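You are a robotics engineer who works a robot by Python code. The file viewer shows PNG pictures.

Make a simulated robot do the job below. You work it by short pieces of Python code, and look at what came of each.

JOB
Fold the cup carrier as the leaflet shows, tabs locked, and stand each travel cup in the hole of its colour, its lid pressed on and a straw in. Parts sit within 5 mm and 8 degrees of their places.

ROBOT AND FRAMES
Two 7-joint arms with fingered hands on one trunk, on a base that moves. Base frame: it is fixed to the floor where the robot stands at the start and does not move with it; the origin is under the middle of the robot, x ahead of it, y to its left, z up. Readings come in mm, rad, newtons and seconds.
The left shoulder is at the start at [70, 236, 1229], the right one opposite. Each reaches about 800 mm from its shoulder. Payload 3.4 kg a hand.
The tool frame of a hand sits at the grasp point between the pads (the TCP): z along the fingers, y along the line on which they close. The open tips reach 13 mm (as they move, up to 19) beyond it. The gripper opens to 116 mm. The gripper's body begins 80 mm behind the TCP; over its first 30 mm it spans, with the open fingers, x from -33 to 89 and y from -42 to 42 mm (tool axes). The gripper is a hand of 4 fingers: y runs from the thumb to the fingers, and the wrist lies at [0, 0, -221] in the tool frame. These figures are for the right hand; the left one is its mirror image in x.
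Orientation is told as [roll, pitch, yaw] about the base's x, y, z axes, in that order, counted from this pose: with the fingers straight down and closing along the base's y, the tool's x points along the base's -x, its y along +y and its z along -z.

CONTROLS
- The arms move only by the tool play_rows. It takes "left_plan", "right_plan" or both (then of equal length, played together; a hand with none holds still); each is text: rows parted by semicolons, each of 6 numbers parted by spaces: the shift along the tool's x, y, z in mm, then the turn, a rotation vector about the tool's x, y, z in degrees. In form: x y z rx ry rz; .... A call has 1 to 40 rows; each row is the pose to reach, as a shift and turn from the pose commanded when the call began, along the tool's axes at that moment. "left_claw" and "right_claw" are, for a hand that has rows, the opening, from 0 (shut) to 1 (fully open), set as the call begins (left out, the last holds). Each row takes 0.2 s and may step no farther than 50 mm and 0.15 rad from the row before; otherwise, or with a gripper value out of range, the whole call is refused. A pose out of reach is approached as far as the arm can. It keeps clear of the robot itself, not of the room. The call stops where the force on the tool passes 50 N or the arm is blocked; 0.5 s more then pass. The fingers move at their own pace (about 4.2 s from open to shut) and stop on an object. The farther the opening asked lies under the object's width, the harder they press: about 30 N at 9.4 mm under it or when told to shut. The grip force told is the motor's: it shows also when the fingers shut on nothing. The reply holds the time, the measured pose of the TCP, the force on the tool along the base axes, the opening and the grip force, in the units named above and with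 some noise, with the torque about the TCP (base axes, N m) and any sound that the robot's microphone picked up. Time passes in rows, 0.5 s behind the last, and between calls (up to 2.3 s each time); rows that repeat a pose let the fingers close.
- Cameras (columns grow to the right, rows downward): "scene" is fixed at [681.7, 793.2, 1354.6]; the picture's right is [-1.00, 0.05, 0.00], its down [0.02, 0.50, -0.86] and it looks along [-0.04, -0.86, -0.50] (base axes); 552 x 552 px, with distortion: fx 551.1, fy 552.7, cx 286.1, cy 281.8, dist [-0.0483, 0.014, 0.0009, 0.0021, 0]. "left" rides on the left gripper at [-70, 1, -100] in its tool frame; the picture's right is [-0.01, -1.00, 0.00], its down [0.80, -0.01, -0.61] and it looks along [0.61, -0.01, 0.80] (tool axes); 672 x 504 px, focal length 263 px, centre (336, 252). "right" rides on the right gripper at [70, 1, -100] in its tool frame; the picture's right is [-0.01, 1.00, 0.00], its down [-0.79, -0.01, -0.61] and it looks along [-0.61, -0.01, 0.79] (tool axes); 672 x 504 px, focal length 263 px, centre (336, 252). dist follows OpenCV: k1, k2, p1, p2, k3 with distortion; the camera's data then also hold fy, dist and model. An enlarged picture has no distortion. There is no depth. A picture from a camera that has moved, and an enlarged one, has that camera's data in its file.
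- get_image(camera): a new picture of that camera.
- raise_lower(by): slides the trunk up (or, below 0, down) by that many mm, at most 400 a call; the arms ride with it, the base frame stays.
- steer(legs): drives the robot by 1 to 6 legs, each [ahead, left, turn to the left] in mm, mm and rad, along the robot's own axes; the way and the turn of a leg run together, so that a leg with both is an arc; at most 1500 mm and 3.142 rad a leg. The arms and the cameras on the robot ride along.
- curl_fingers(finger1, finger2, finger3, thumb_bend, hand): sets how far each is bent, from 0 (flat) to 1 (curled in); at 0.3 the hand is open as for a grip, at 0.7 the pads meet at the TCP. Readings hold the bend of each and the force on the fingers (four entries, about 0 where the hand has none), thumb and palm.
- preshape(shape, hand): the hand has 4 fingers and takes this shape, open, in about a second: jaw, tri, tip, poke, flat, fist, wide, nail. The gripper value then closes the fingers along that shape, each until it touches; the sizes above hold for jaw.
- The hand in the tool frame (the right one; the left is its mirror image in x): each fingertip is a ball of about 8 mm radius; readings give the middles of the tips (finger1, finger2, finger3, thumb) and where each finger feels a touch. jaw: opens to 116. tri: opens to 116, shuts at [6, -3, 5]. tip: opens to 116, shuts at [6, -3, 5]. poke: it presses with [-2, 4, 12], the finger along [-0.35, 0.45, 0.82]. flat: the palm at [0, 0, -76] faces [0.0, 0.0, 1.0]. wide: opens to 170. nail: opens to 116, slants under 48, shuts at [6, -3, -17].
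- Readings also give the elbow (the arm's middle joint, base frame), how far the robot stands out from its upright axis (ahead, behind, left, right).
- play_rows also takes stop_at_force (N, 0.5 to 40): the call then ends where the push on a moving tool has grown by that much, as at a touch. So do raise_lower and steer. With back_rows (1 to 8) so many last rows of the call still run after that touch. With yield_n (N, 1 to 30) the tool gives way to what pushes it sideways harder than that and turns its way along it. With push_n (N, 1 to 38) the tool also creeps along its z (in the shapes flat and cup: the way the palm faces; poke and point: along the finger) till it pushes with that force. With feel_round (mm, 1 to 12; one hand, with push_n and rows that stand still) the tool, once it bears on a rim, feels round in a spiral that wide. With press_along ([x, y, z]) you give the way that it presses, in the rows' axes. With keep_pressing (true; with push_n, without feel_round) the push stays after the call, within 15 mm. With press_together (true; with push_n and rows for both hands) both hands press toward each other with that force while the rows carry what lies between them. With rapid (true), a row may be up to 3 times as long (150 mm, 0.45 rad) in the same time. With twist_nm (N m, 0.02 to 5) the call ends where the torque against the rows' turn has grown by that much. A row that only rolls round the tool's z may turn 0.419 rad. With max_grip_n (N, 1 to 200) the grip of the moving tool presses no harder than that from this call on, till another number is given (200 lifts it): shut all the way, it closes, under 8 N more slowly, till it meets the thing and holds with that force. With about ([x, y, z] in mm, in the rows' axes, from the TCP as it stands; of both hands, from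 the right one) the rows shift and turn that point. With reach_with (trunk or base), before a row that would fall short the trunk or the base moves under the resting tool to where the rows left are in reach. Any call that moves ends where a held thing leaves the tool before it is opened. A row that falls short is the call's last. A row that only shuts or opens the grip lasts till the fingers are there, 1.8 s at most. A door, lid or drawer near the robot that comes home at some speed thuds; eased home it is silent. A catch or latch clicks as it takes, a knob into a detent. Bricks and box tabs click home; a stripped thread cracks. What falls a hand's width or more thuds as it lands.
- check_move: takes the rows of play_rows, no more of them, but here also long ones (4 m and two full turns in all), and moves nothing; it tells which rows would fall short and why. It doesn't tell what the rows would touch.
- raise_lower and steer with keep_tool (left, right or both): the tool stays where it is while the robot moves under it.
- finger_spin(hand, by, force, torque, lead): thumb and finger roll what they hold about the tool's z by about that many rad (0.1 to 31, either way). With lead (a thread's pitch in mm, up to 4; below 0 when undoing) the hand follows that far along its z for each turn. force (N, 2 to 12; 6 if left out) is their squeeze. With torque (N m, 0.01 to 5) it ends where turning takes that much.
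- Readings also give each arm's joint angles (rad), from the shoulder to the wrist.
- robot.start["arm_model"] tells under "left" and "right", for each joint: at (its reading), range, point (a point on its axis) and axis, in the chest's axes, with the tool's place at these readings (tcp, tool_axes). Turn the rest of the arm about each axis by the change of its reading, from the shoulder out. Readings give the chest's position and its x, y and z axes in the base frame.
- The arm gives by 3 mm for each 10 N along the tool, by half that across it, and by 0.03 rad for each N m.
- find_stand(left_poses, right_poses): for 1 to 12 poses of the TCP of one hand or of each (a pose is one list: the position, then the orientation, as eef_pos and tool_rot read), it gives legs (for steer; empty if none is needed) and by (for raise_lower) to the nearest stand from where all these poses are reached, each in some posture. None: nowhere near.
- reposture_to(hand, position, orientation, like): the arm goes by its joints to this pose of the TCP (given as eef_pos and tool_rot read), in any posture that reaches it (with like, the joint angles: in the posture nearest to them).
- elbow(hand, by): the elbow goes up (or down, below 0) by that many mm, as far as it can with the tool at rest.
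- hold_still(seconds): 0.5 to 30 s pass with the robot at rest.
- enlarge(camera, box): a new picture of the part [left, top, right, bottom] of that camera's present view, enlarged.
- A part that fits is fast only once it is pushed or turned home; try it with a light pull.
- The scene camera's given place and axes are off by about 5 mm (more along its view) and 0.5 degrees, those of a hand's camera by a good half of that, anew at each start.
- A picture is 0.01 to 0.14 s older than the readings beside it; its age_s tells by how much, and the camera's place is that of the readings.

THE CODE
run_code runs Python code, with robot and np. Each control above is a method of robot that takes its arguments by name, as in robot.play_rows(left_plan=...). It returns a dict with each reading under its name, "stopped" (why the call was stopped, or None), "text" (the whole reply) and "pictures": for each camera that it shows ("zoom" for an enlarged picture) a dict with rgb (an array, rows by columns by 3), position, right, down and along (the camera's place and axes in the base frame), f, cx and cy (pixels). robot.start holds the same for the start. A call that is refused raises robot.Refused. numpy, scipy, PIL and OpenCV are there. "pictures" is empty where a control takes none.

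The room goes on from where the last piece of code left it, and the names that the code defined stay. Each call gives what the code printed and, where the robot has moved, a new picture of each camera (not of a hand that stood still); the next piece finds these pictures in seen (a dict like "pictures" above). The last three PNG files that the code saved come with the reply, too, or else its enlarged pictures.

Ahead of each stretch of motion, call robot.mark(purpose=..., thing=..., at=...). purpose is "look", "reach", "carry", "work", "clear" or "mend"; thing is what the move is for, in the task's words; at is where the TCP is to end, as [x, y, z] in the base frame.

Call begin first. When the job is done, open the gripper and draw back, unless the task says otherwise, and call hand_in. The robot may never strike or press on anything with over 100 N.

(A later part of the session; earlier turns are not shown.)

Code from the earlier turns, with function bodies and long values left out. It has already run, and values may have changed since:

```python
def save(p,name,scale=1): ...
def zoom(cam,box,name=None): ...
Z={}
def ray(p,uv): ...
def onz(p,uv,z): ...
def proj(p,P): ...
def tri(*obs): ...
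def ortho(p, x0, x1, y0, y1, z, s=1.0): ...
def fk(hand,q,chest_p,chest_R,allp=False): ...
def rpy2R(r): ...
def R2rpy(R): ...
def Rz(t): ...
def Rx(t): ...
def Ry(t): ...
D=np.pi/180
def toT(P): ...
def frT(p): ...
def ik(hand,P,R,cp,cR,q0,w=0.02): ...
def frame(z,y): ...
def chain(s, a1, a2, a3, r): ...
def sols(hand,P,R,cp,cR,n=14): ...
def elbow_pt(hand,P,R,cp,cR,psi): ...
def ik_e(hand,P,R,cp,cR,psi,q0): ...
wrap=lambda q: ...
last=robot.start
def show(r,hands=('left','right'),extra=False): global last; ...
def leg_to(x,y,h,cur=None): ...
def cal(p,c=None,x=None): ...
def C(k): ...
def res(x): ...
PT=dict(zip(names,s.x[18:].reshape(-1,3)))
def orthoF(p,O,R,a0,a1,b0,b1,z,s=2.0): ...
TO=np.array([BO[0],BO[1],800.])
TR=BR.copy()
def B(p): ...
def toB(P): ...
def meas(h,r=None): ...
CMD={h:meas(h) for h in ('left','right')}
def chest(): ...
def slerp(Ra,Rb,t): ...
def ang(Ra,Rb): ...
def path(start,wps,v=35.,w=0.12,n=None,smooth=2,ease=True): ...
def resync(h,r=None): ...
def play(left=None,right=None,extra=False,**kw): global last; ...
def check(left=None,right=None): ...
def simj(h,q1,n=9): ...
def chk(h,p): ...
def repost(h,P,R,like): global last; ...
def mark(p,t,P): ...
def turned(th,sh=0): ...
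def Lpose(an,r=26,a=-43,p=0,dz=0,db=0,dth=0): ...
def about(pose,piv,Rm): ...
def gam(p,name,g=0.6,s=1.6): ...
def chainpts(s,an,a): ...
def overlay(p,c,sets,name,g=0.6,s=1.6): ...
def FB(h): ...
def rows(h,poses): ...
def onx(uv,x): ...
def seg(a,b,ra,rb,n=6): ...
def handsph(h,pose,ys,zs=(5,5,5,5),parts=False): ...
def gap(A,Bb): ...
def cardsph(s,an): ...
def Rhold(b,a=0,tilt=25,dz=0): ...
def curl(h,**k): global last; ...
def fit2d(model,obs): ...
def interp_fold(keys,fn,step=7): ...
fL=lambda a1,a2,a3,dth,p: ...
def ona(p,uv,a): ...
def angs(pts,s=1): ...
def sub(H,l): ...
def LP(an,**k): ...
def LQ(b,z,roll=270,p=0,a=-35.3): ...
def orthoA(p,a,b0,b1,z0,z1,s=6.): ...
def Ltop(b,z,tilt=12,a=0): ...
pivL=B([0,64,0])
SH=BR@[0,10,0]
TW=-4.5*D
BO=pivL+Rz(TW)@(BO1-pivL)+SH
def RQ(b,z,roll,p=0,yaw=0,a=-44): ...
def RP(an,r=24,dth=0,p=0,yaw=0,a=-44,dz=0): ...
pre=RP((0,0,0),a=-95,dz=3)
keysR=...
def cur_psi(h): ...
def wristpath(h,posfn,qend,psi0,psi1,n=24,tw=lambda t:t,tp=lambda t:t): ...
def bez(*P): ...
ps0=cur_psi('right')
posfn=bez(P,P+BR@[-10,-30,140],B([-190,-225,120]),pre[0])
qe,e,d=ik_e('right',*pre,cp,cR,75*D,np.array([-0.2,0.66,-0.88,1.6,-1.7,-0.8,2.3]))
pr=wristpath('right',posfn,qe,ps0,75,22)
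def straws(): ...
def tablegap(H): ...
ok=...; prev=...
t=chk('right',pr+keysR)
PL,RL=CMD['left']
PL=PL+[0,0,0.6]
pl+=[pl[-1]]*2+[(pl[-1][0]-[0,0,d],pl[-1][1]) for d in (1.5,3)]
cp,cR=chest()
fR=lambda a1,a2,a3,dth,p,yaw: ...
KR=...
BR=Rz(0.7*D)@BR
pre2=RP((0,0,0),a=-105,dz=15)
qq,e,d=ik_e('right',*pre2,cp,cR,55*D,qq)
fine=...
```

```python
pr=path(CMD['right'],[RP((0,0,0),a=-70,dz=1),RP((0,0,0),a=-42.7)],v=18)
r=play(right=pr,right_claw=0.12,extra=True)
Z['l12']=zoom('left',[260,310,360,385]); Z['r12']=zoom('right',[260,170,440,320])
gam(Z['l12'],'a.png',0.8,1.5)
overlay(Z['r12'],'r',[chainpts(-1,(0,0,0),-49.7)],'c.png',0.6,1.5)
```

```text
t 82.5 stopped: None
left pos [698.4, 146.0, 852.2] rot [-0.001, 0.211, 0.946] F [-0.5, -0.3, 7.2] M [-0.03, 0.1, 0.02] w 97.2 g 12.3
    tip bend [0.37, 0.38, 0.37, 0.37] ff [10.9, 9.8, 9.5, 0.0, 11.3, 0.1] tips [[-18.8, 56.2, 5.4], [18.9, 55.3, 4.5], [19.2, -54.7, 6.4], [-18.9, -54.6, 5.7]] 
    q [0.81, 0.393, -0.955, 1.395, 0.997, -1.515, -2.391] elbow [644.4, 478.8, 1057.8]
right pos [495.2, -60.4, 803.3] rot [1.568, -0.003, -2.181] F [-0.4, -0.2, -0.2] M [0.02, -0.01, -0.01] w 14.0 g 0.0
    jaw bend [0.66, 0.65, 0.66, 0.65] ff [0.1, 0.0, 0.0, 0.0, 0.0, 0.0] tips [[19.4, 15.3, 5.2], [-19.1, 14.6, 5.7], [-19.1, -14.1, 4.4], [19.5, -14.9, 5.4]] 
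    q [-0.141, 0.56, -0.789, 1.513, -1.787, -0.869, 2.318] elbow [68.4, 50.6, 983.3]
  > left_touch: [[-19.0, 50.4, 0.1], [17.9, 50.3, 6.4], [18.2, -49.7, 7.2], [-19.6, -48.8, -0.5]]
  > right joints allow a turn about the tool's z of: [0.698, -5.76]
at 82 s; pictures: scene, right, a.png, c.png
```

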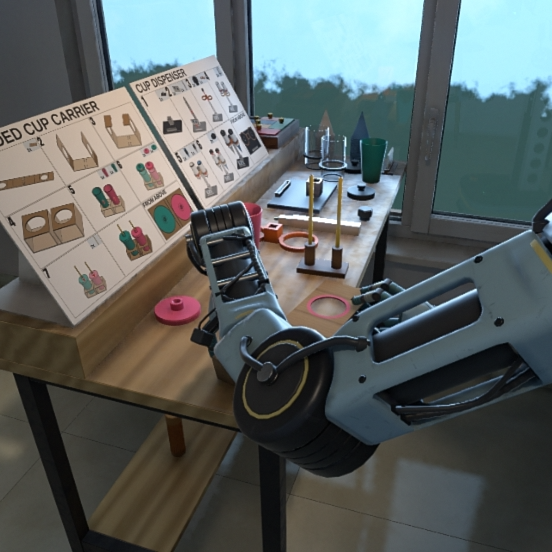

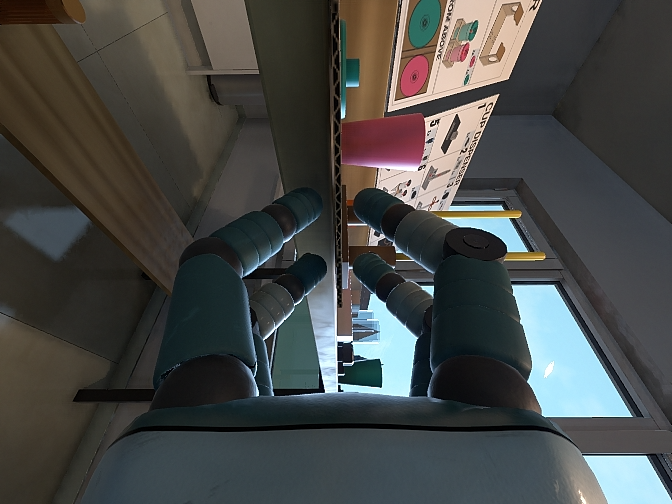

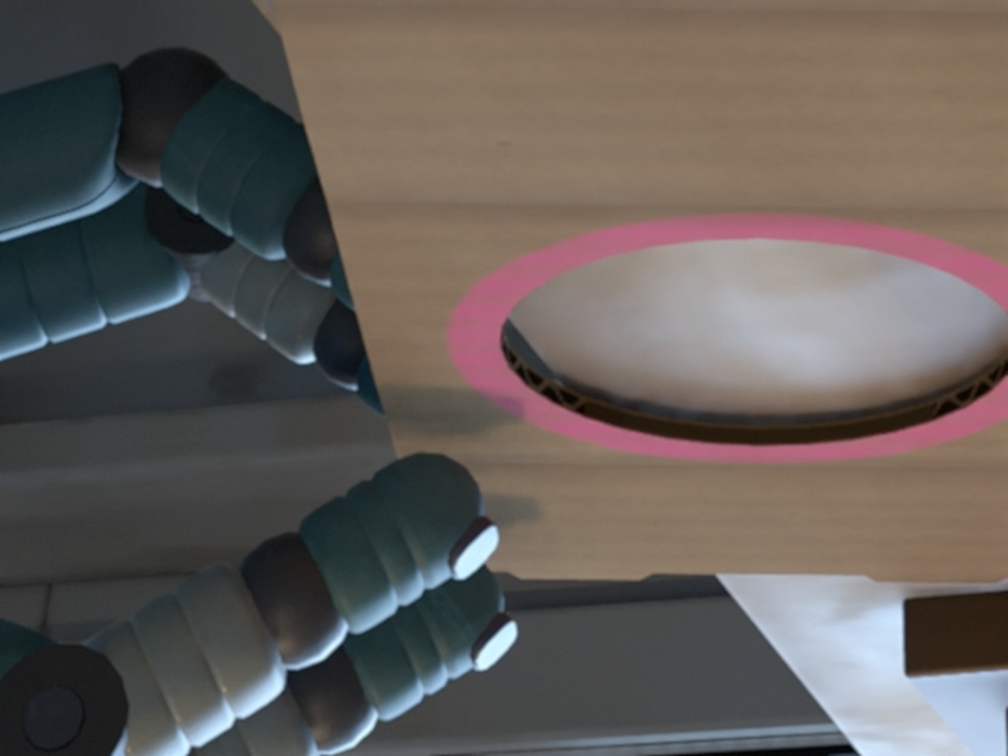

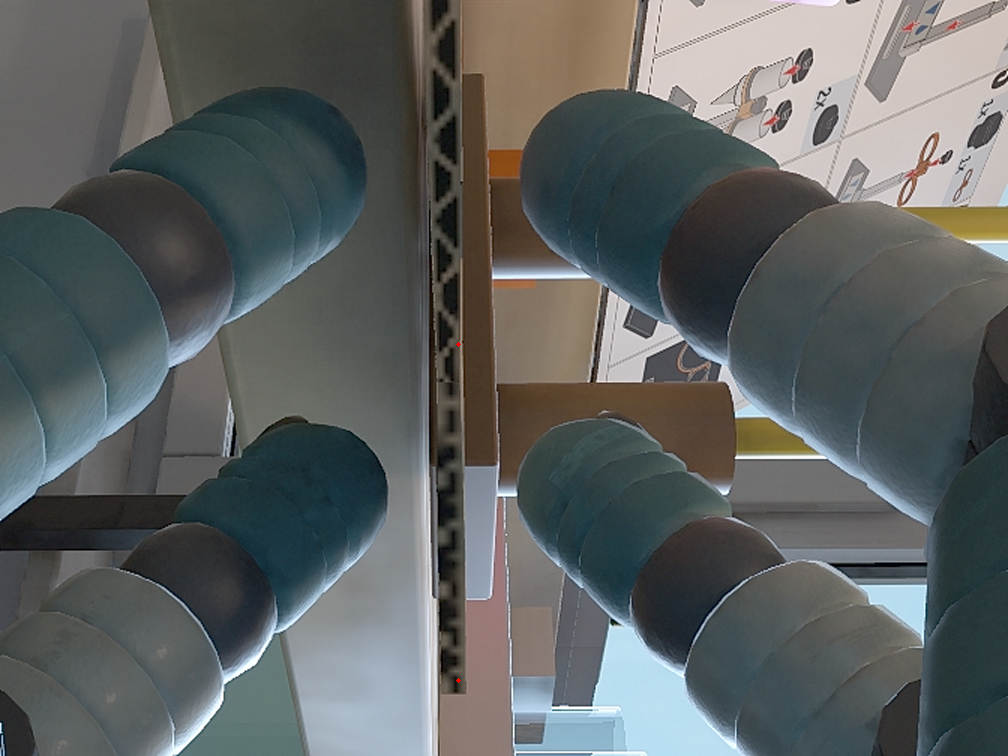

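```python
P,R=meas('right'); tips=[P+R@t for t in last['right_fingertips']]
print([toB(t).round(1) for t in tips])
print('pred in R',(proj(C('r12'),np.array(tips))*1.5).round(),(proj(Z['r12'],np.array(tips))*1.5).round())
print('pred in L',(proj(C('l12'),np.array(tips))*1.5).round())
print('L: tip',toB(onz(C('l12'),np.array((432,503))/1.5,818.3)),'edge',toB(onz(C('l12'),np.array((397,455))/1.5,804.7)),toB(onz(C('l12'),np.array((283,40))/1.5,804.7)))
print('R: end corner',ona(C('r12'),np.array((453,693))/1.5,-49.7))
p=zoom('scene',[330,265,400,335]); overlay(p,'s',[tips,chainpts(-1,(0,0,0),-49.7)],'a.png',0.7,1.6)
```

```text
[array([ -41.8, -201.7,   15.3]), array([ -41.2, -240.2,   14.7]), array([ -42.6, -240.3,  -14. ]), array([ -41.7, -201.7,  -14.9])]
pred in R [[633. 154.]
 [597. 487.]
 [323. 499.]
 [286. 156.]] [[623. 149.]
 [587. 489.]
 [308. 499.]
 [268. 151.]]
pred in L [[441. 541.]
 [470. 627.]
 [476. 423.]
 [461. 314.]]
L: tip [ -41.726 -188.05    15.1  ] edge [ -49.696 -209.87     1.5  ] [-49.136 -90.817   1.5  ]
R: end corner [ -49.7   -262.462   -0.515]
at 82 s; pictures: a.png
```

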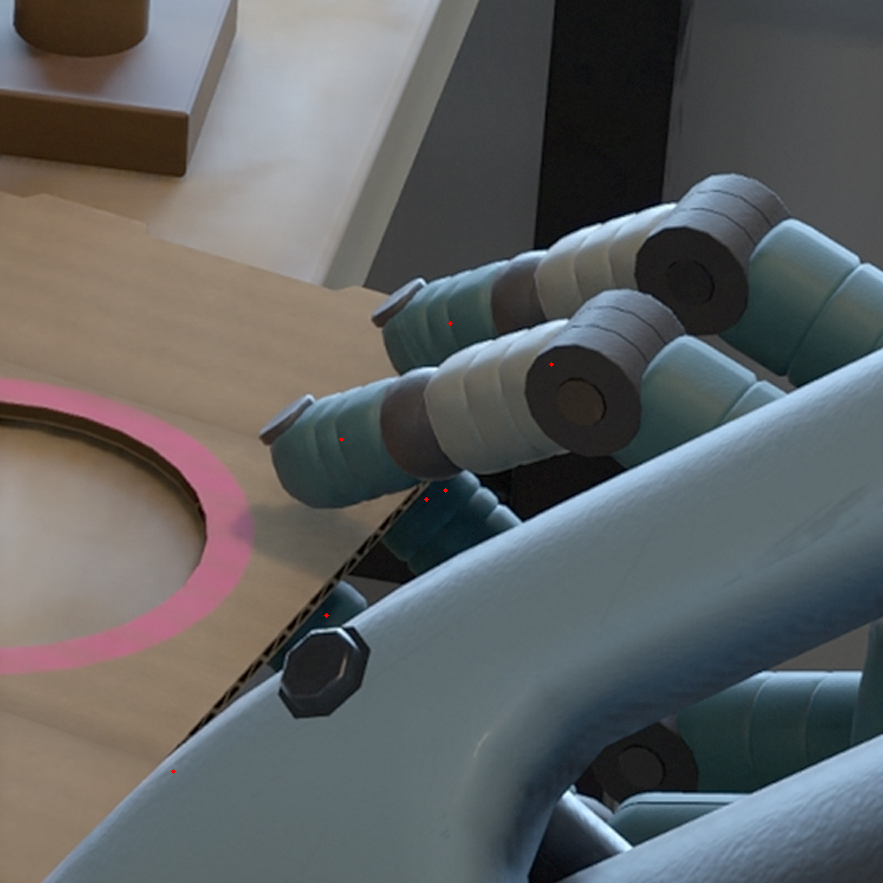

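```python
def RP(an,r=22.5,dth=0,p=0,yaw=0,a=-42.7,dz=0,db=-1.5):
    b,z=chain(-1,*an,r); return RQ(b+db,z+dz,sum(an)+dth,p,yaw,a)
fR=lambda a1,a2,a3,dth,p,yaw: RP((a1,a2,a3),dth=dth,p=p,yaw=yaw,dz=-1.5*min(1,a1/30))
HL=handsph('left',meas('left'),[55]*4); TB=cardsph(1,(80,100,80))
KR=[(0,0,0,0,0,0),(118,0,0,0,0,0),(85,30,40,20,-10,0),(70,40,80,30,-10,0),(65,38,125,30,-5,0),(80,70,105,10,0,10),(88,92,88,10,0,20)]
sts=interp_fold(KR,lambda *a:a,step=10)
for s_ in sts:
    H=handsph('right',fR(*s_),[8 if s_[2]==0 else 92,8,8,12],[5 if s_[2]==0 else -11.4,5,5,5]); Cs=cardsph(-1,s_[:3])
    print(np.round(s_),gap(H,HL)[0],gap(Cs,HL)[0],gap(H,TB)[:2],gap(Cs,TB)[0],gap(sub(H,'f1'),Cs)[0],tablegap(H),gap(H,straws())[0])
mark('reach','pink end flap of the cup carrier',CMD['right'][0])
r=play(left=[CMD['left']],right=[RP((0,0,0),dz=-0.3)]*3,right_claw=0,max_grip_n=22,extra=True)
```

```text
[5. 0. 0. 0. 0. 0.] 190.8 132.1 (163.5, 'cam') 93.0 -1.7 7.9 96.4
[15.  0.  0.  0.  0.  0.] 187.8 132.1 (162.6, 'cam') 93.0 -2.4 15.6 99.2
[25.  0.  0.  0.  0.  0.] 183.8 132.1 (160.8, 'cam') 93.0 -3.0 29.6 104.7
[35.  0.  0.  0.  0.  0.] 178.9 132.1 (158.1, 'cam') 93.0 -3.2 43.5 113.3
[45.  0.  0.  0.  0.  0.] 173.1 132.1 (154.4, 'cam') 93.0 -3.3 57.5 125.1
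[55.  0.  0.  0.  0.  0.] 154.5 132.1 (141.9, 'f1') 93.0 -3.3 70.9 140.2
[65.  0.  0.  0.  0.  0.] 134.8 132.1 (126.1, 'f1') 93.0 -3.3 83.1 156.6
[75.  0.  0.  0.  0.  0.] 114.6 131.6 (109.4, 'f1') 93.0 -3.1 93.3 172.7
[85.  0.  0.  0.  0.  0.] 94.2 127.5 (92.1, 'f1') 93.0 -2.9 92.4 190.9
[95.  0.  0.  0.  0.  0.] 74.4 103.7 (74.4, 'f1') 92.7 -2.7 90.4 206.5
[105.   0.   0.   0.   0.   0.] 56.5 73.8 (56.9, 'f1') 86.1 -2.4 85.8 223.3
[115.   0.   0.   0.   0.   0.] 33.2 45.7 (40.3, 'f1') 72.6 -2.1 71.8 240.8
[114.   3.   5.   2.  -1.   0.] -2.4 37.6 (1.6, 'f1') 70.9 62.6 41.5 245.6
[108.   9.  12.   6.  -3.   0.] 15.9 38.5 (2.3, 'f1') 75.9 59.6 34.3 245.0
[103.  14.  19.   9.  -5.   0.] 35.7 40.2 (12.3, 'f1') 80.8 55.2 29.0 244.1
[97. 19. 26. 13. -6.  0.] 46.3 42.7 (29.8, 'f1') 85.6 47.9 25.9 240.3
[91. 24. 33. 16. -8.  0.] 54.7 45.9 (49.1, 'f1') 90.3 36.5 24.9 237.2
[ 85.  30.  40.  20. -10.   0.] 63.6 50.1 (54.4, 'f2') 93.0 21.5 26.2 235.1
[ 82.  32.  48.  22. -10.   0.] 73.0 54.0 (59.8, 'f2') 91.7 9.5 30.4 232.7
[ 79.  34.  57.  24. -10.   0.] 78.9 58.9 (67.2, 'f2') 87.3 7.5 37.2 217.1
[ 75.  37.  66.  27. -10.   0.] 79.0 64.9 (76.1, 'f2') 83.1 15.7 46.0 203.1
[ 72.  39.  75.  29. -10.   0.] 75.3 71.9 (83.8, 'f2') 79.6 28.8 56.6 191.0
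[ 70.  40.  84.  30. -10.   0.] 71.4 75.6 (89.1, 'f3') 76.9 40.4 67.7 181.3
[68. 39. 94. 30. -8.  0.] 69.1 79.6 (86.0, 'f3') 75.5 48.9 73.1 173.8
[ 67.  39. 104.  30.  -7.   0.] 67.7 85.1 (82.3, 'f3') 75.7 55.1 76.6 167.9
[ 66.  38. 114.  30.  -6.   0.] 67.9 91.3 (77.4, 'f3') 77.7 58.8 80.8 163.3
[ 65.  38. 124.  30.  -5.   0.] 70.0 98.0 (73.5, 'f3') 81.6 60.7 85.7 160.3
[ 69.  47. 119.  24.  -4.   3.] 54.4 81.3 (60.0, 'f3') 63.5 58.5 79.6 170.9
[ 74.  57. 113.  18.  -2.   6.] 40.8 64.5 (43.1, 'f3') 44.0 52.9 68.7 182.3
[ 79.  67. 107.  12.  -0.   9.] 30.6 51.8 (24.3, 'f3') 28.7 42.3 54.6 191.9
[ 83.  77. 100.  10.   0.  13.] 24.1 47.6 (8.6, 'f3') 18.7 31.1 40.5 199.7
[86. 87. 92. 10.  0. 18.] 20.2 45.3 (2.6, 'f3') 12.7 20.1 20.8 205.7
[88. 92. 88. 10.  0. 20.] 17.6 44.2 (0.6, 'f3') 11.6 14.7 10.2 207.8
t 84.0 stopped: None
left pos [698.6, 145.9, 852.7] rot [0.004, 0.215, 0.947] F [-0.4, -0.7, 8.5] M [-0.06, 0.24, -0.01] w 96.0 g 21.9
    tip bend [0.37, 0.38, 0.38, 0.38] ff [21.9, 17.7, 17.1, 0.1, 22.8, 0.0] tips [[-18.4, 55.6, 5.0], [18.7, 54.9, 5.8], [19.2, -54.7, 6.4], [-18.9, -53.3, 5.2]] 
    q [0.81, 0.393, -0.953, 1.395, 1.0, -1.515, -2.395] elbow [644.4, 478.8, 1057.8]
right pos [496.0, -60.1, 802.7] rot [1.568, -0.003, -2.181] F [0.9, -1.1, -0.4] M [-0.03, 0.0, -0.01] w 0.1 g 22.3
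    jaw bend [0.71, 0.71, 0.71, 0.7] ff [20.4, 20.6, 19.4, 0.1, 22.2, 0.0] tips [[18.9, 5.9, 3.9], [-18.5, 6.6, 3.2], [-19.1, -6.0, 3.8], [17.9, -6.0, 4.3]] 
    q [-0.141, 0.56, -0.791, 1.508, -1.789, -0.871, 2.321] elbow [69.0, 50.0, 985.1]
  > left_mean force: [0.38, -0.24, 8.49]
  > left_touch: [[-19.3, 50.3, 1.0], [17.7, 49.4, 7.7], [18.0, -49.9, 7.0], [-18.6, -48.5, 0.6]]
  > right_mean force: [-0.18, -0.62, -0.03]
  > right_touch: [[18.2, 1.7, 4.3], [-17.9, 0.6, 4.3], [-18.4, -2.4, 4.9], [18.4, -0.9, 4.2]]
  > left joints allow a turn about the tool's z of: [0.698, -4.887]
  > right joints allow a turn about the tool's z of: [0.698, -5.76]
at 84 s; pictures: scene, right
```

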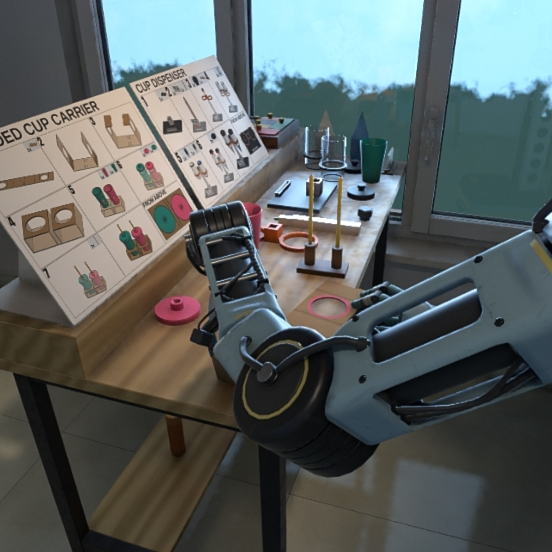

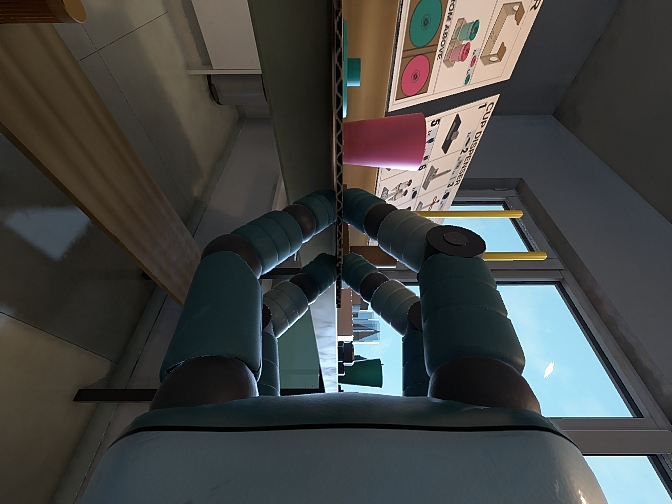

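```python
pr=interp_fold([(0,0,0,0,0,0),(120,0,0,0,0,0)],fR,step=7.5)+interp_fold([(120,0,0,0,0,0),(88,4,0,0,0,0)],fR,step=7.5)
t=chk('right',pr); print(t,len(pr))
mark('work','pink wall of the cup carrier: fold up',pr[-1][0])
if t.startswith('every'):
    r=play(right=pr+[pr[-1]]*2,extra=True); print(FB('left'),FB('right'))
    r=curl('right',finger1=0,thumb_bend=0.68)
```

```text
every row is in reach 23
t 89.7 stopped: None
left pos [699.3, 147.3, 850.0] rot [0.002, 0.214, 0.942] F [0.2, 0.7, 8.3] M [-0.05, 0.21, -0.06] w 96.1 g 22.2
    tip bend [0.37, 0.38, 0.38, 0.38] ff [22.1, 18.6, 16.8, 0.0, 23.2, 0.0] tips [[-18.4, 55.6, 5.0], [18.7, 54.9, 5.8], [19.2, -54.7, 6.4], [-18.9, -53.3, 5.2]] 
    q [0.81, 0.393, -0.953, 1.395, 1.002, -1.515, -2.398] elbow [644.4, 478.8, 1057.8]
right pos [571.8, 47.9, 932.2] rot [-1.655, -1.535, 1.045] F [0.8, -0.1, -2.8] M [0.07, 0.01, 0.01] w 0.1 g 22.2
    jaw bend [0.71, 0.71, 0.71, 0.7] ff [23.0, 19.7, 20.9, 0.1, 20.8, 0.0] tips [[18.8, 5.5, 5.2], [-18.5, 6.6, 3.2], [-19.1, -6.3, 3.7], [19.4, -6.2, 4.8]] 
    q [-0.202, 0.305, -0.791, 1.922, -1.52, -0.82, -0.019] elbow [92.7, 117.3, 960.5]
  > left_mean force: [0.19, 0.49, 8.63]
  > left_touch: [[-19.0, 49.7, 1.8], [18.6, 49.9, 6.3], [17.7, -49.9, 6.7], [-18.8, -48.4, 0.3]]
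  > right_mean force: [0.7, 0.35, -2.45]
  > right_touch: [[17.9, 2.0, 3.4], [-19.2, 0.7, 4.2], [-18.8, -2.2, 3.7], [19.1, -1.5, 4.0]]
  > right joints allow a turn about the tool's z of: [2.967, -2.967]
(array([-0.126,  0.51 ,  8.63 ]), array([-0.162,  0.143, -0.06 ])) (array([ 0.372,  0.689, -2.45 ]), array([0.052, 0.048, 0.01 ]))
t 91.0 stopped: None
right pos [571.4, 47.5, 932.4] rot [-1.676, -1.534, 1.067] F [0.3, 0.3, -3.1] M [0.02, 0.01, 0.01] w 38.8 g 9.5
    fingers bend [0.45, 0.71, 0.71, 0.68] ff [0.0, 9.4, 9.5, 0.1, 0.1, 0.1] tips [[18.5, 44.8, 9.6], [-19.2, 6.6, 4.7], [-19.1, -6.3, 3.7], [18.9, -8.4, 4.0]] 
    q [-0.204, 0.307, -0.791, 1.923, -1.522, -0.82, -0.021] elbow [88.7, 115.0, 961.2]
  > left_mean force: [0.11, 0.38, 8.51]
  > left_touch: [[-19.6, 49.4, 1.2], [17.8, 49.6, 7.3], [18.0, -50.5, 7.2], [-18.8, -49.3, 0.8]]
  > right_mean force: [0.18, -0.31, -2.43]
  > right_touch: [-, [-19.0, 0.7, 3.8], [-18.8, -1.9, 4.2], -]
at 91 s; pictures: scene, right
```

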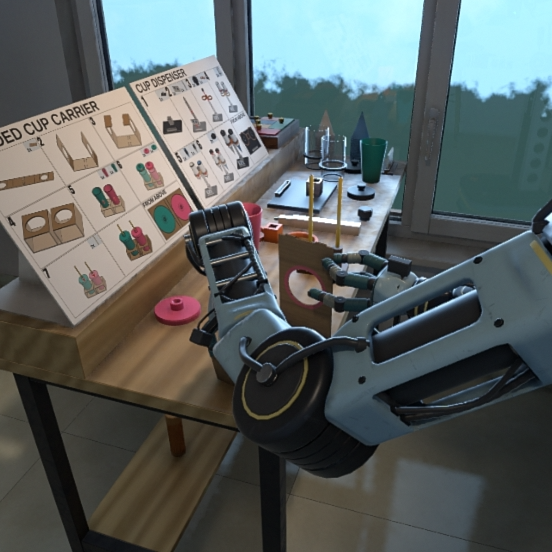

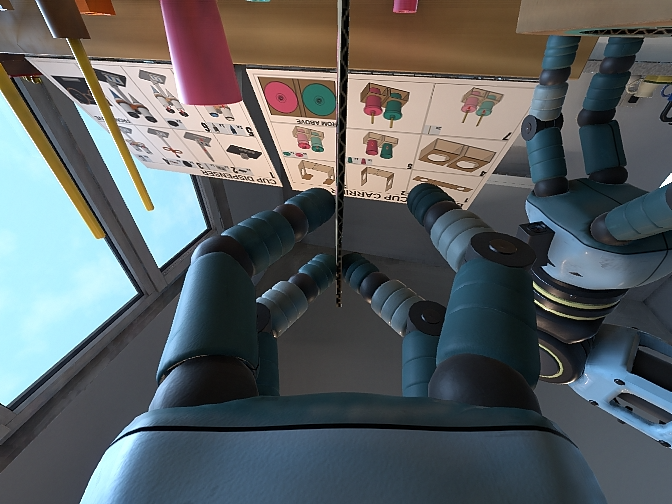

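```python
pr=interp_fold([(88,4,0,0,0,0),(84,28,34,20,-11,0)],fR,step=7)
mark('work','pink side of the cup carrier: fold flap and deck',RP((90,90,90))[0])
t=chk('right',pr); print(t)
r=play(right=pr,extra=True); print(FB('left'),FB('right'))
overlay(robot.get_image(camera='right')['pictures']['right'],'r',[chainpts(-1,(84,28,34),a) for a in (-49.7,49.7)],'a.png',0.7,1.6)
P,R=meas('right'); print([toB(P+R@t).round(1) for t in last['right_fingertips']])
```

```text
every row is in reach
t 93.9 stopped: None
left pos [699.2, 147.1, 850.0] rot [0.002, 0.217, 0.948] F [-0.3, -1.6, 8.0] M [-0.05, 0.26, 0.02] w 96.1 g 22.5
    tip bend [0.37, 0.38, 0.38, 0.38] ff [21.9, 17.7, 16.7, 0.0, 23.1, 0.0] tips [[-18.4, 55.6, 5.0], [18.7, 54.9, 5.8], [19.2, -54.7, 6.4], [-18.9, -53.3, 5.2]] 
    q [0.81, 0.393, -0.953, 1.393, 1.0, -1.515, -2.395] elbow [644.4, 478.8, 1057.8]
right pos [582.8, 71.2, 932.1] rot [-1.524, -0.246, 0.762] F [0.1, 1.0, -0.2] M [0.1, -0.09, 0.05] w 44.6 g 12.1
    fingers bend [0.41, 0.7, 0.7, 0.68] ff [0.9, 10.9, 11.9, 0.1, 0.1, 0.0] tips [[18.7, 50.1, 7.8], [-19.1, 7.0, 5.1], [-19.0, -8.3, 3.9], [18.9, -8.4, 4.0]] 
    q [-0.145, 0.115, -0.88, 1.805, -1.529, -1.058, -1.412] elbow [133.1, 153.6, 954.8]
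  > left_touch: [[-18.8, 50.7, 0.7], [17.5, 49.3, 6.3], [18.2, -50.5, 7.3], [-19.0, -48.8, 0.5]]
  > right_touch: [[24.3, 46.7, 8.7], [-16.4, 2.4, 4.7], [-20.9, -3.3, 3.4], -]
  > right joints allow a turn about the tool's z of: [4.363, -1.571]
(array([ 0.674, -1.482,  8.   ]), array([-0.19 ,  0.184,  0.02 ])) (array([-0.493,  0.876, -0.2  ]), array([ 0.134, -0.016,  0.05 ]))
[array([-46.7, -69.9,  75.5]), array([-42.2, -44.1, 126.5]), array([-43.5, -47.8, 141.4]), array([-50.6, -83.9, 132.3])]
at 94 s; pictures: scene, right, a.png
```

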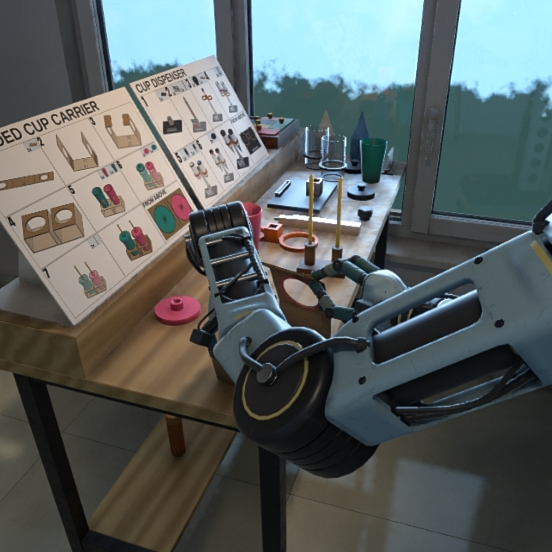

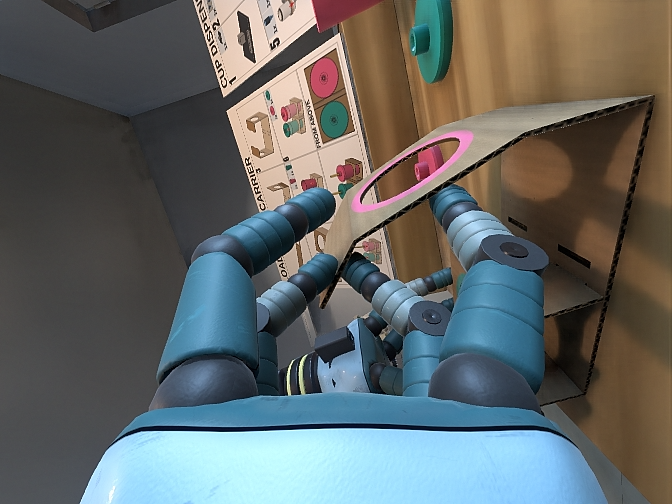

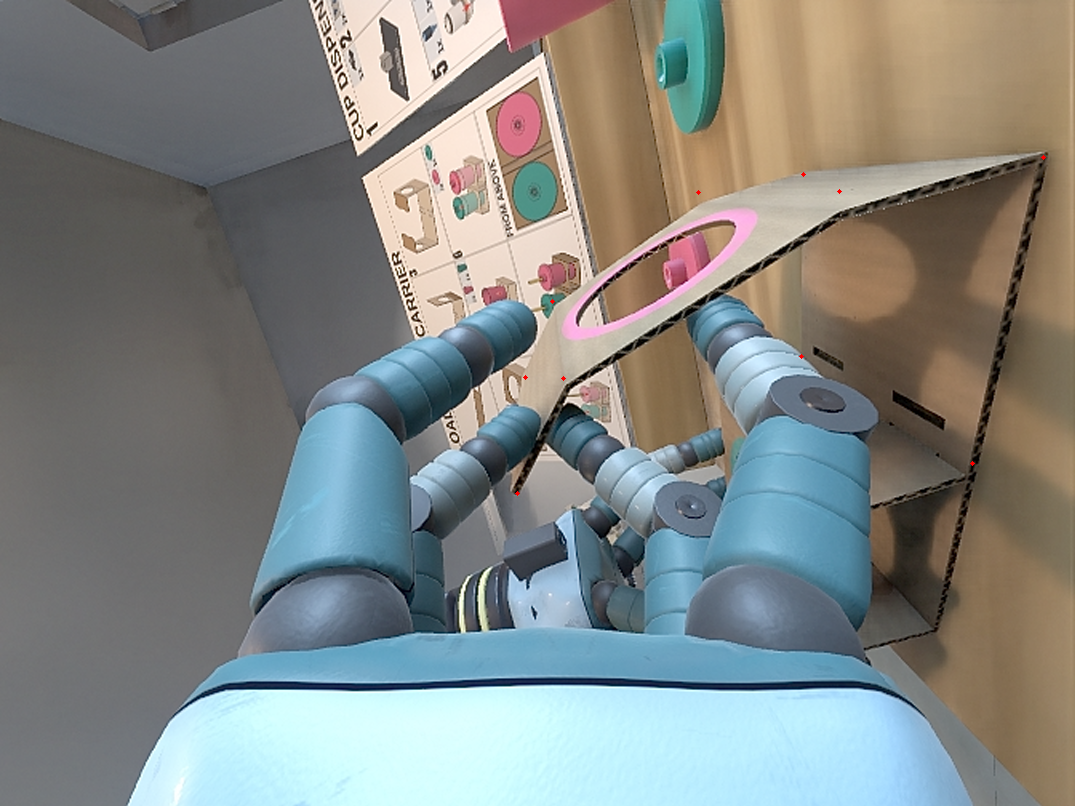

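```python
r=curl('right',finger1=0)
if r['right_bend'][0]>0.03: r=curl('right',finger1=0)
P,R=meas('right'); print([toB(P+R@t).round(1) for t in last['right_fingertips']])
```

```text
t 94.9 stopped: None
right pos [582.5, 71.0, 932.1] rot [-1.523, -0.245, 0.763] F [-0.1, 0.3, 0.2] M [0.06, -0.08, 0.03] w 69.1 g 9.1
    fingers bend [0.21, 0.7, 0.7, 0.68] ff [0.1, 9.0, 9.5, 0.0, 0.1, 0.1] tips [[18.2, 74.4, 0.2], [-19.1, 7.0, 5.1], [-19.0, -8.3, 3.9], [18.9, -8.4, 4.0]] 
    q [-0.145, 0.115, -0.878, 1.806, -1.529, -1.058, -1.414] elbow [133.1, 153.6, 954.8]
  > left_mean force: [-0.43, -0.97, 8.55]
  > left_touch: [[-19.1, 49.9, 1.5], [18.5, 50.1, 7.0], [18.2, -50.2, 7.8], [-19.3, -48.7, 0.6]]
  > right_mean force: [-0.1, 0.61, 0.77]
  > right_touch: [-, [-15.9, 2.1, 5.1], [-21.4, -2.7, 4.5], -]
t 95.8 stopped: None
right pos [582.6, 71.0, 932.1] rot [-1.523, -0.245, 0.763] F [-0.7, 0.7, 0.6] M [0.02, -0.08, 0.02] w 86.9 g 10.1
    fingers bend [0.01, 0.7, 0.7, 0.68] ff [0.0, 9.1, 9.4, 0.0, 0.1, 0.0] tips [[19.1, 90.6, -11.1], [-19.1, 7.0, 5.1], [-19.0, -8.3, 3.9], [18.9, -8.4, 4.0]] 
    q [-0.145, 0.115, -0.878, 1.806, -1.529, -1.058, -1.414] elbow [133.1, 153.6, 954.8]
  > left_mean force: [0.03, -0.97, 8.17]
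  > left_touch: [[-18.5, 51.3, 1.0], [18.3, 50.2, 7.4], [18.0, -50.1, 6.6], [-18.5, -48.6, 0.6]]
  > right_mean force: [-0.35, 0.51, 0.49]
  > right_touch: [-, [-15.7, 1.8, 4.7], [-20.8, -3.5, 3.9], -]
[array([-65.4, -57.1,  37. ]), array([-42.3, -44.4, 126.5]), array([-43.5, -48.1, 141.4]), array([-50.6, -84.2, 132.3])]
at 96 s; pictures: scene, right
```

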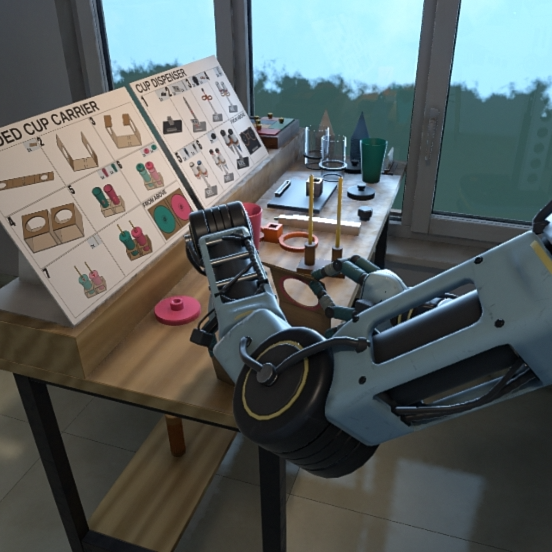

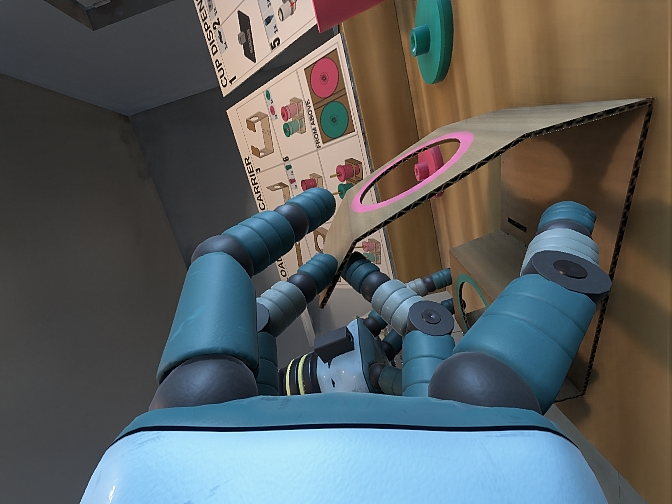

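```python
pr=interp_fold([(84,28,34,20,-11,0),(74,36,80,28,-10,0),(70,38,120,30,-4,0)],fR,step=7)
t=chk('right',pr); print(t)
if t.startswith('every'):
    r=play(right=pr,extra=True); print(FB('left'),FB('right'))
    Z['r13']=robot.get_image(camera='right')['pictures']['right']
    overlay(Z['r13'],'r',[chainpts(-1,(70,38,120),a) for a in (-49.7,49.7)],'a.png',0.7,1.6)
    gam(orthoA(C('r13'),-49.7,-140,40,-15,140,5),'b.png',0.7,1)
    P,R=meas('right'); print([toB(P+R@t).round(1) for t in last['right_fingertips']])
```

```text
every row is in reach
t 99.3 stopped: None
left pos [699.0, 146.9, 850.2] rot [0.003, 0.216, 0.956] F [-0.8, -1.8, 8.4] M [-0.09, 0.23, 0.26] w 96.1 g 22.5
    tip bend [0.37, 0.38, 0.38, 0.38] ff [22.5, 17.0, 16.7, 0.0, 22.7, 0.0] tips [[-19.1, 56.0, 5.0], [18.7, 54.9, 5.8], [19.0, -53.3, 6.3], [-18.9, -53.3, 5.2]] 
    q [0.808, 0.393, -0.951, 1.395, 0.998, -1.513, -2.388] elbow [644.4, 478.8, 1057.8]
right pos [580.8, 64.6, 925.3] rot [-1.879, 1.342, 0.642] F [1.0, 2.8, 0.9] M [0.22, -0.2, -0.12] w 87.0 g 16.7
    fingers bend [0.01, 0.71, 0.69, 0.68] ff [0.0, 23.1, 9.6, 0.0, 0.1, 0.0] tips [[18.7, 92.0, -10.9], [-18.9, 6.3, 4.3], [-18.9, -9.5, 5.1], [18.9, -8.4, 4.0]] 
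    q [-0.133, 0.269, -0.876, 1.792, -1.648, -0.911, -2.779] elbow [110.5, 118.0, 958.5]
  > left_touch: [[-19.0, 51.1, 1.4], [18.0, 49.9, 6.3], [18.2, -49.7, 7.2], [-19.5, -49.0, 1.0]]
  > right_touch: [-, [-16.0, 11.1, 2.3], [-21.5, -3.7, 5.1], -]
  > right joints allow a turn about the tool's z of: [5.76, -0.175]
(array([ 0.379, -1.933,  8.4  ]), array([-0.206,  0.137,  0.26 ])) (array([-0.79 ,  2.866,  0.9  ]), array([ 0.295, -0.037, -0.12 ]))
[array([ -61. , -163.3,  119.7]), array([-43.1, -71.8, 102.6]), array([-42.3, -56.4, 106.1]), array([-46.1, -65.6, 142.6])]
at 99 s; pictures: scene, right, a.png, b.png
```

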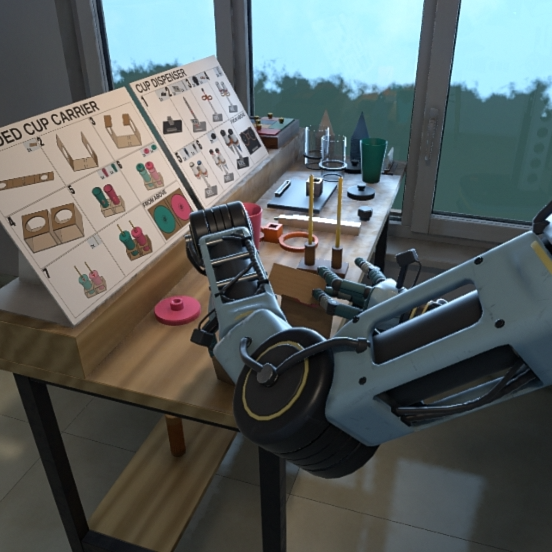

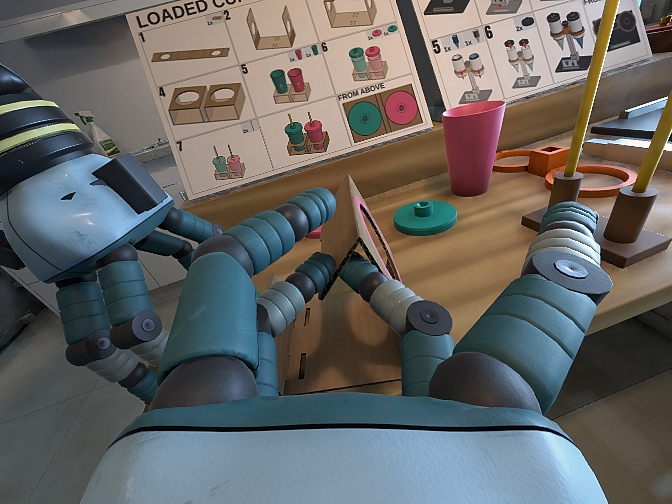

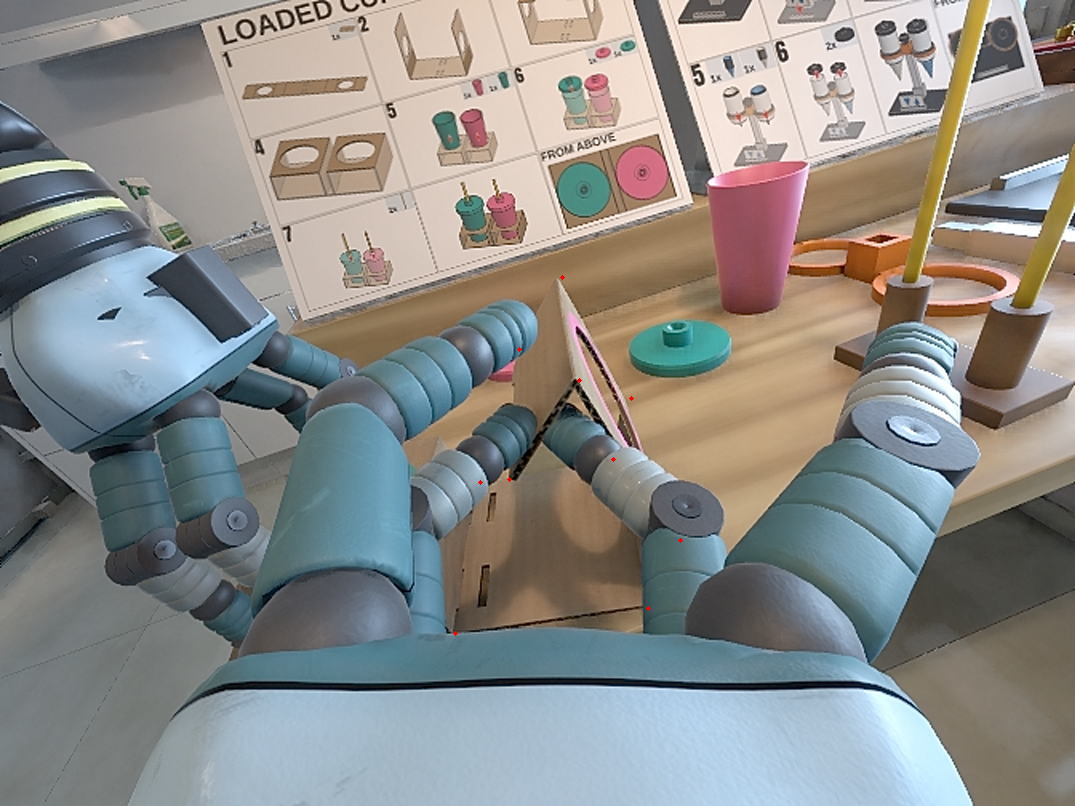

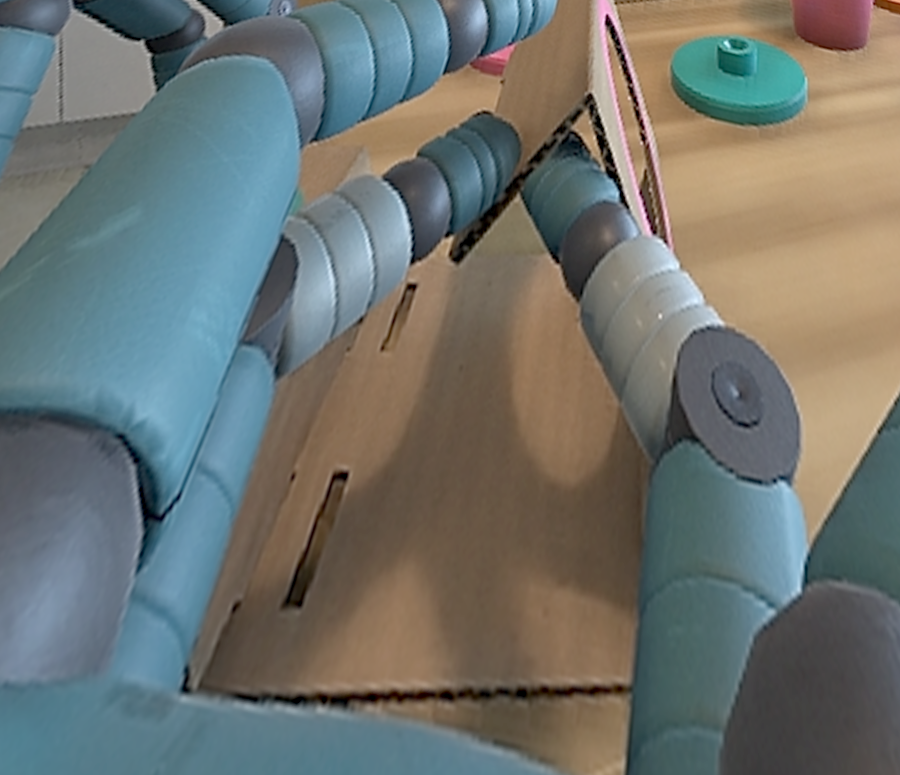

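```python
pr=interp_fold([(70,38,120,30,-4,0),(76,50,112,22,-2,2),(86,76,101,7,0,12)],fR,step=5)
t=chk('right',pr+[RP((90,90,90),dth=8,yaw=22)]); print(t)
if t.startswith('every'):
    r=play(right=pr+[pr[-1]]*2,extra=True); print(FB('left'),FB('right'))
    Z['r13']=zoom('right',[200,170,560,440])
    gam(Z['r13'],'a.png',0.7,1.5)
    gam(orthoA(C('r13'),-49.7,-110,40,-15,90,7),'b.png',0.7,1)
    P,R=meas('right'); print([toB(P+R@t).round(1) for t in last['right_fingertips']])
```

```text
every row is in reach
t 101.5 stopped: None
left pos [699.4, 146.8, 850.2] rot [0.003, 0.216, 0.956] F [-0.4, -1.3, 8.1] M [-0.1, 0.27, 0.19] w 96.8 g 22.2
    tip bend [0.37, 0.38, 0.38, 0.38] ff [21.8, 18.2, 16.4, 0.0, 23.7, 0.1] tips [[-19.4, 56.5, 6.1], [18.7, 54.9, 5.8], [19.0, -53.3, 6.3], [-18.4, -54.2, 5.6]] 
    q [0.808, 0.393, -0.951, 1.395, 1.0, -1.513, -2.388] elbow [644.4, 478.8, 1057.8]
right pos [614.4, 109.1, 869.0] rot [-1.554, 1.568, 1.182] F [0.2, 0.0, 0.2] M [0.0, -0.05, -0.03] w 87.0 g 5.2
    fingers bend [0.01, 0.7, 0.7, 0.68] ff [0.0, 5.5, 5.1, 0.1, 0.1, 0.1] tips [[18.7, 92.0, -10.9], [-19.3, 8.3, 5.4], [-18.6, -8.2, 4.7], [18.9, -8.4, 4.0]] 
    q [-0.04, 0.258, -0.962, 1.606, -1.672, -0.759, -2.845] elbow [133.3, 103.0, 960.2]
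  > left_mean force: [0.4, -1.0, 8.83]
  > left_touch: [[-19.3, 50.8, 1.0], [18.4, 50.0, 6.8], [18.5, -49.8, 6.7], [-18.1, -49.5, 0.7]]
  > right_mean force: [-1.01, 0.16, -0.22]
  > right_touch: [-, [-16.4, 2.7, 5.5], [-21.2, -3.1, 3.5], -]
  > right joints allow a turn about the tool's z of: [5.76, -0.175]
(array([ 0.902, -0.589,  8.83 ]), array([-0.237,  0.164,  0.19 ])) (array([-0.919, -0.449, -0.22 ]), array([ 0.029, -0.041, -0.03 ]))
[array([ -38.6, -106.2,   84.2]), array([-39.8, -20.9,  46.5]), array([-43.9,  -4.9,  47.2]), array([-44.6,  -4.9,  84.7])]
at 102 s; pictures: scene, right, a.png, b.png
```

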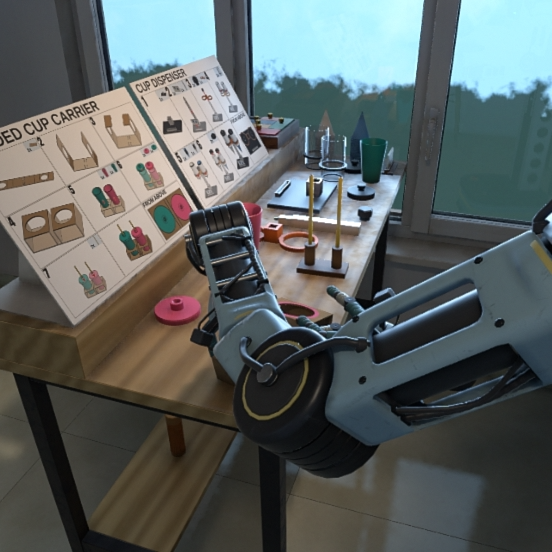

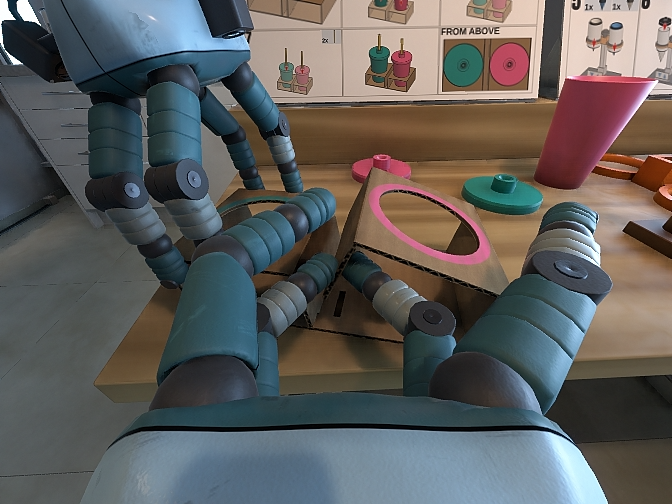

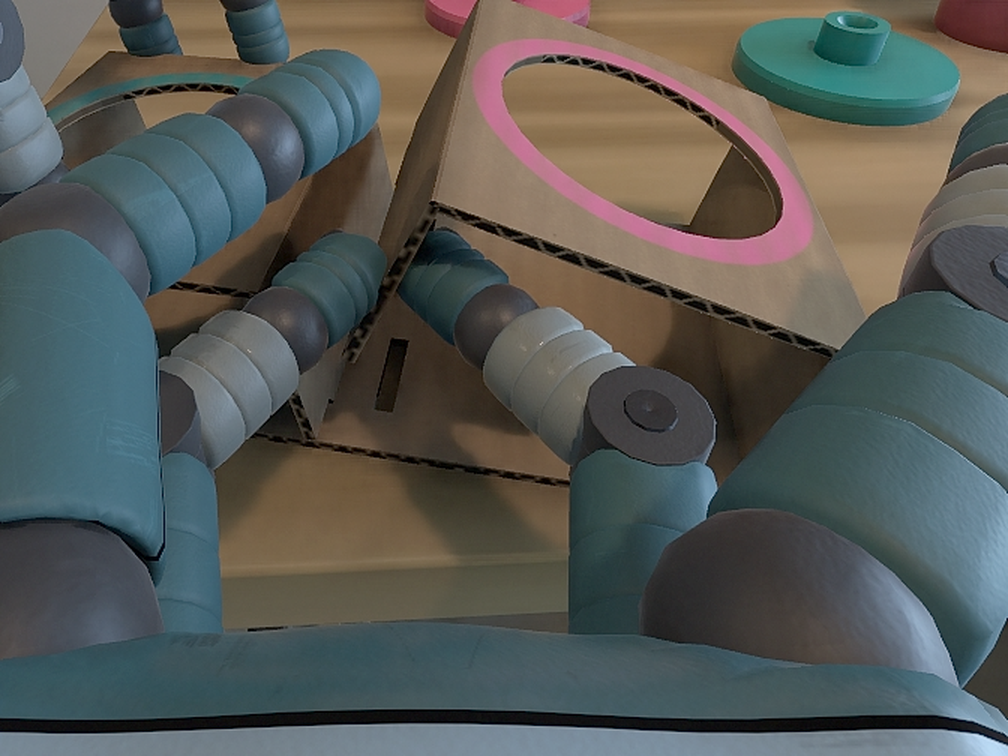

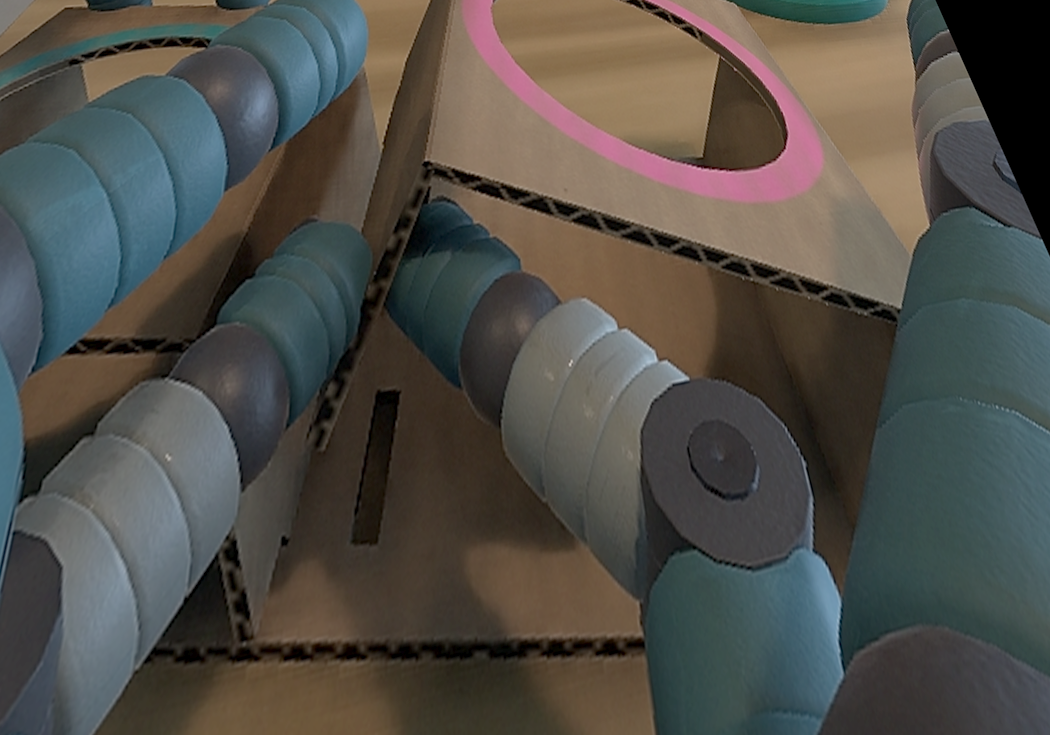

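```python
c=C('r13')
print('slot',[toB(onz(c,np.array(uv)/1.5,804.7)).round(1) for uv in [(383.5,410.5),(400,339)]],'edge',[toB(onz(c,np.array(uv)/1.5,804.7)).round(1) for uv in [(312,440),(560,477)]])
r=curl('right',finger2=0.95,finger3=0.95)
for ro,yw,pp in [(278,20,0),(283,22,0),(288,22,0),(288,22,-4),(292,28,-4)]: print(ro,yw,pp,chk('right',[RQ(-12,35,ro,pp,yw,-42.7),RQ(-9,23,ro,pp,yw,-42.7)])[:110])
Z['r13']=zoom('right',[200,170,560,440]); gam(orthoA(C('r13'),-49.7,-110,40,-15,90,7),'b.png',0.7,1)
```

```text
slot [array([-41.2, -10.3,   1.5]), array([-18.4,  -9.8,   1.5])] edge [array([-52.1,   3.5,   1.5]), array([-51.1, -49.7,   1.5])]
t 102.4 stopped: None
right pos [614.4, 109.0, 869.0] rot [-1.37, 1.568, 1.367] F [-0.3, -1.0, -0.4] M [0.02, -0.02, -0.02] w 87.0 g 6.6
    fingers bend [0.01, 0.7, 0.7, 0.68] ff [0.0, 6.7, 6.1, 0.0, 0.0, 0.0] tips [[18.7, 92.0, -10.9], [-19.3, 8.3, 5.4], [-18.6, -8.2, 4.7], [18.9, -8.4, 4.0]] 
    q [-0.04, 0.258, -0.962, 1.606, -1.672, -0.759, -2.845] elbow [133.3, 103.0, 960.2]
  > left_mean force: [0.4, -0.78, 9.04]
  > left_touch: [[-18.3, 50.4, 1.0], [18.1, 50.2, 6.7], [17.3, -49.9, 6.7], [-18.5, -49.4, 0.9]]
  > right_mean force: [-0.81, -0.06, 0.33]
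  > right_touch: [-, [-16.1, 2.9, 5.6], [-21.3, -2.9, 4.1], -]
278 20 0 every row is in reach
283 22 0 every row is in reach
288 22 0 every row is in reach
288 22 -4 every row is in reach
292 28 -4 every row is in reach
at 102 s; pictures: scene, right, b.png
```

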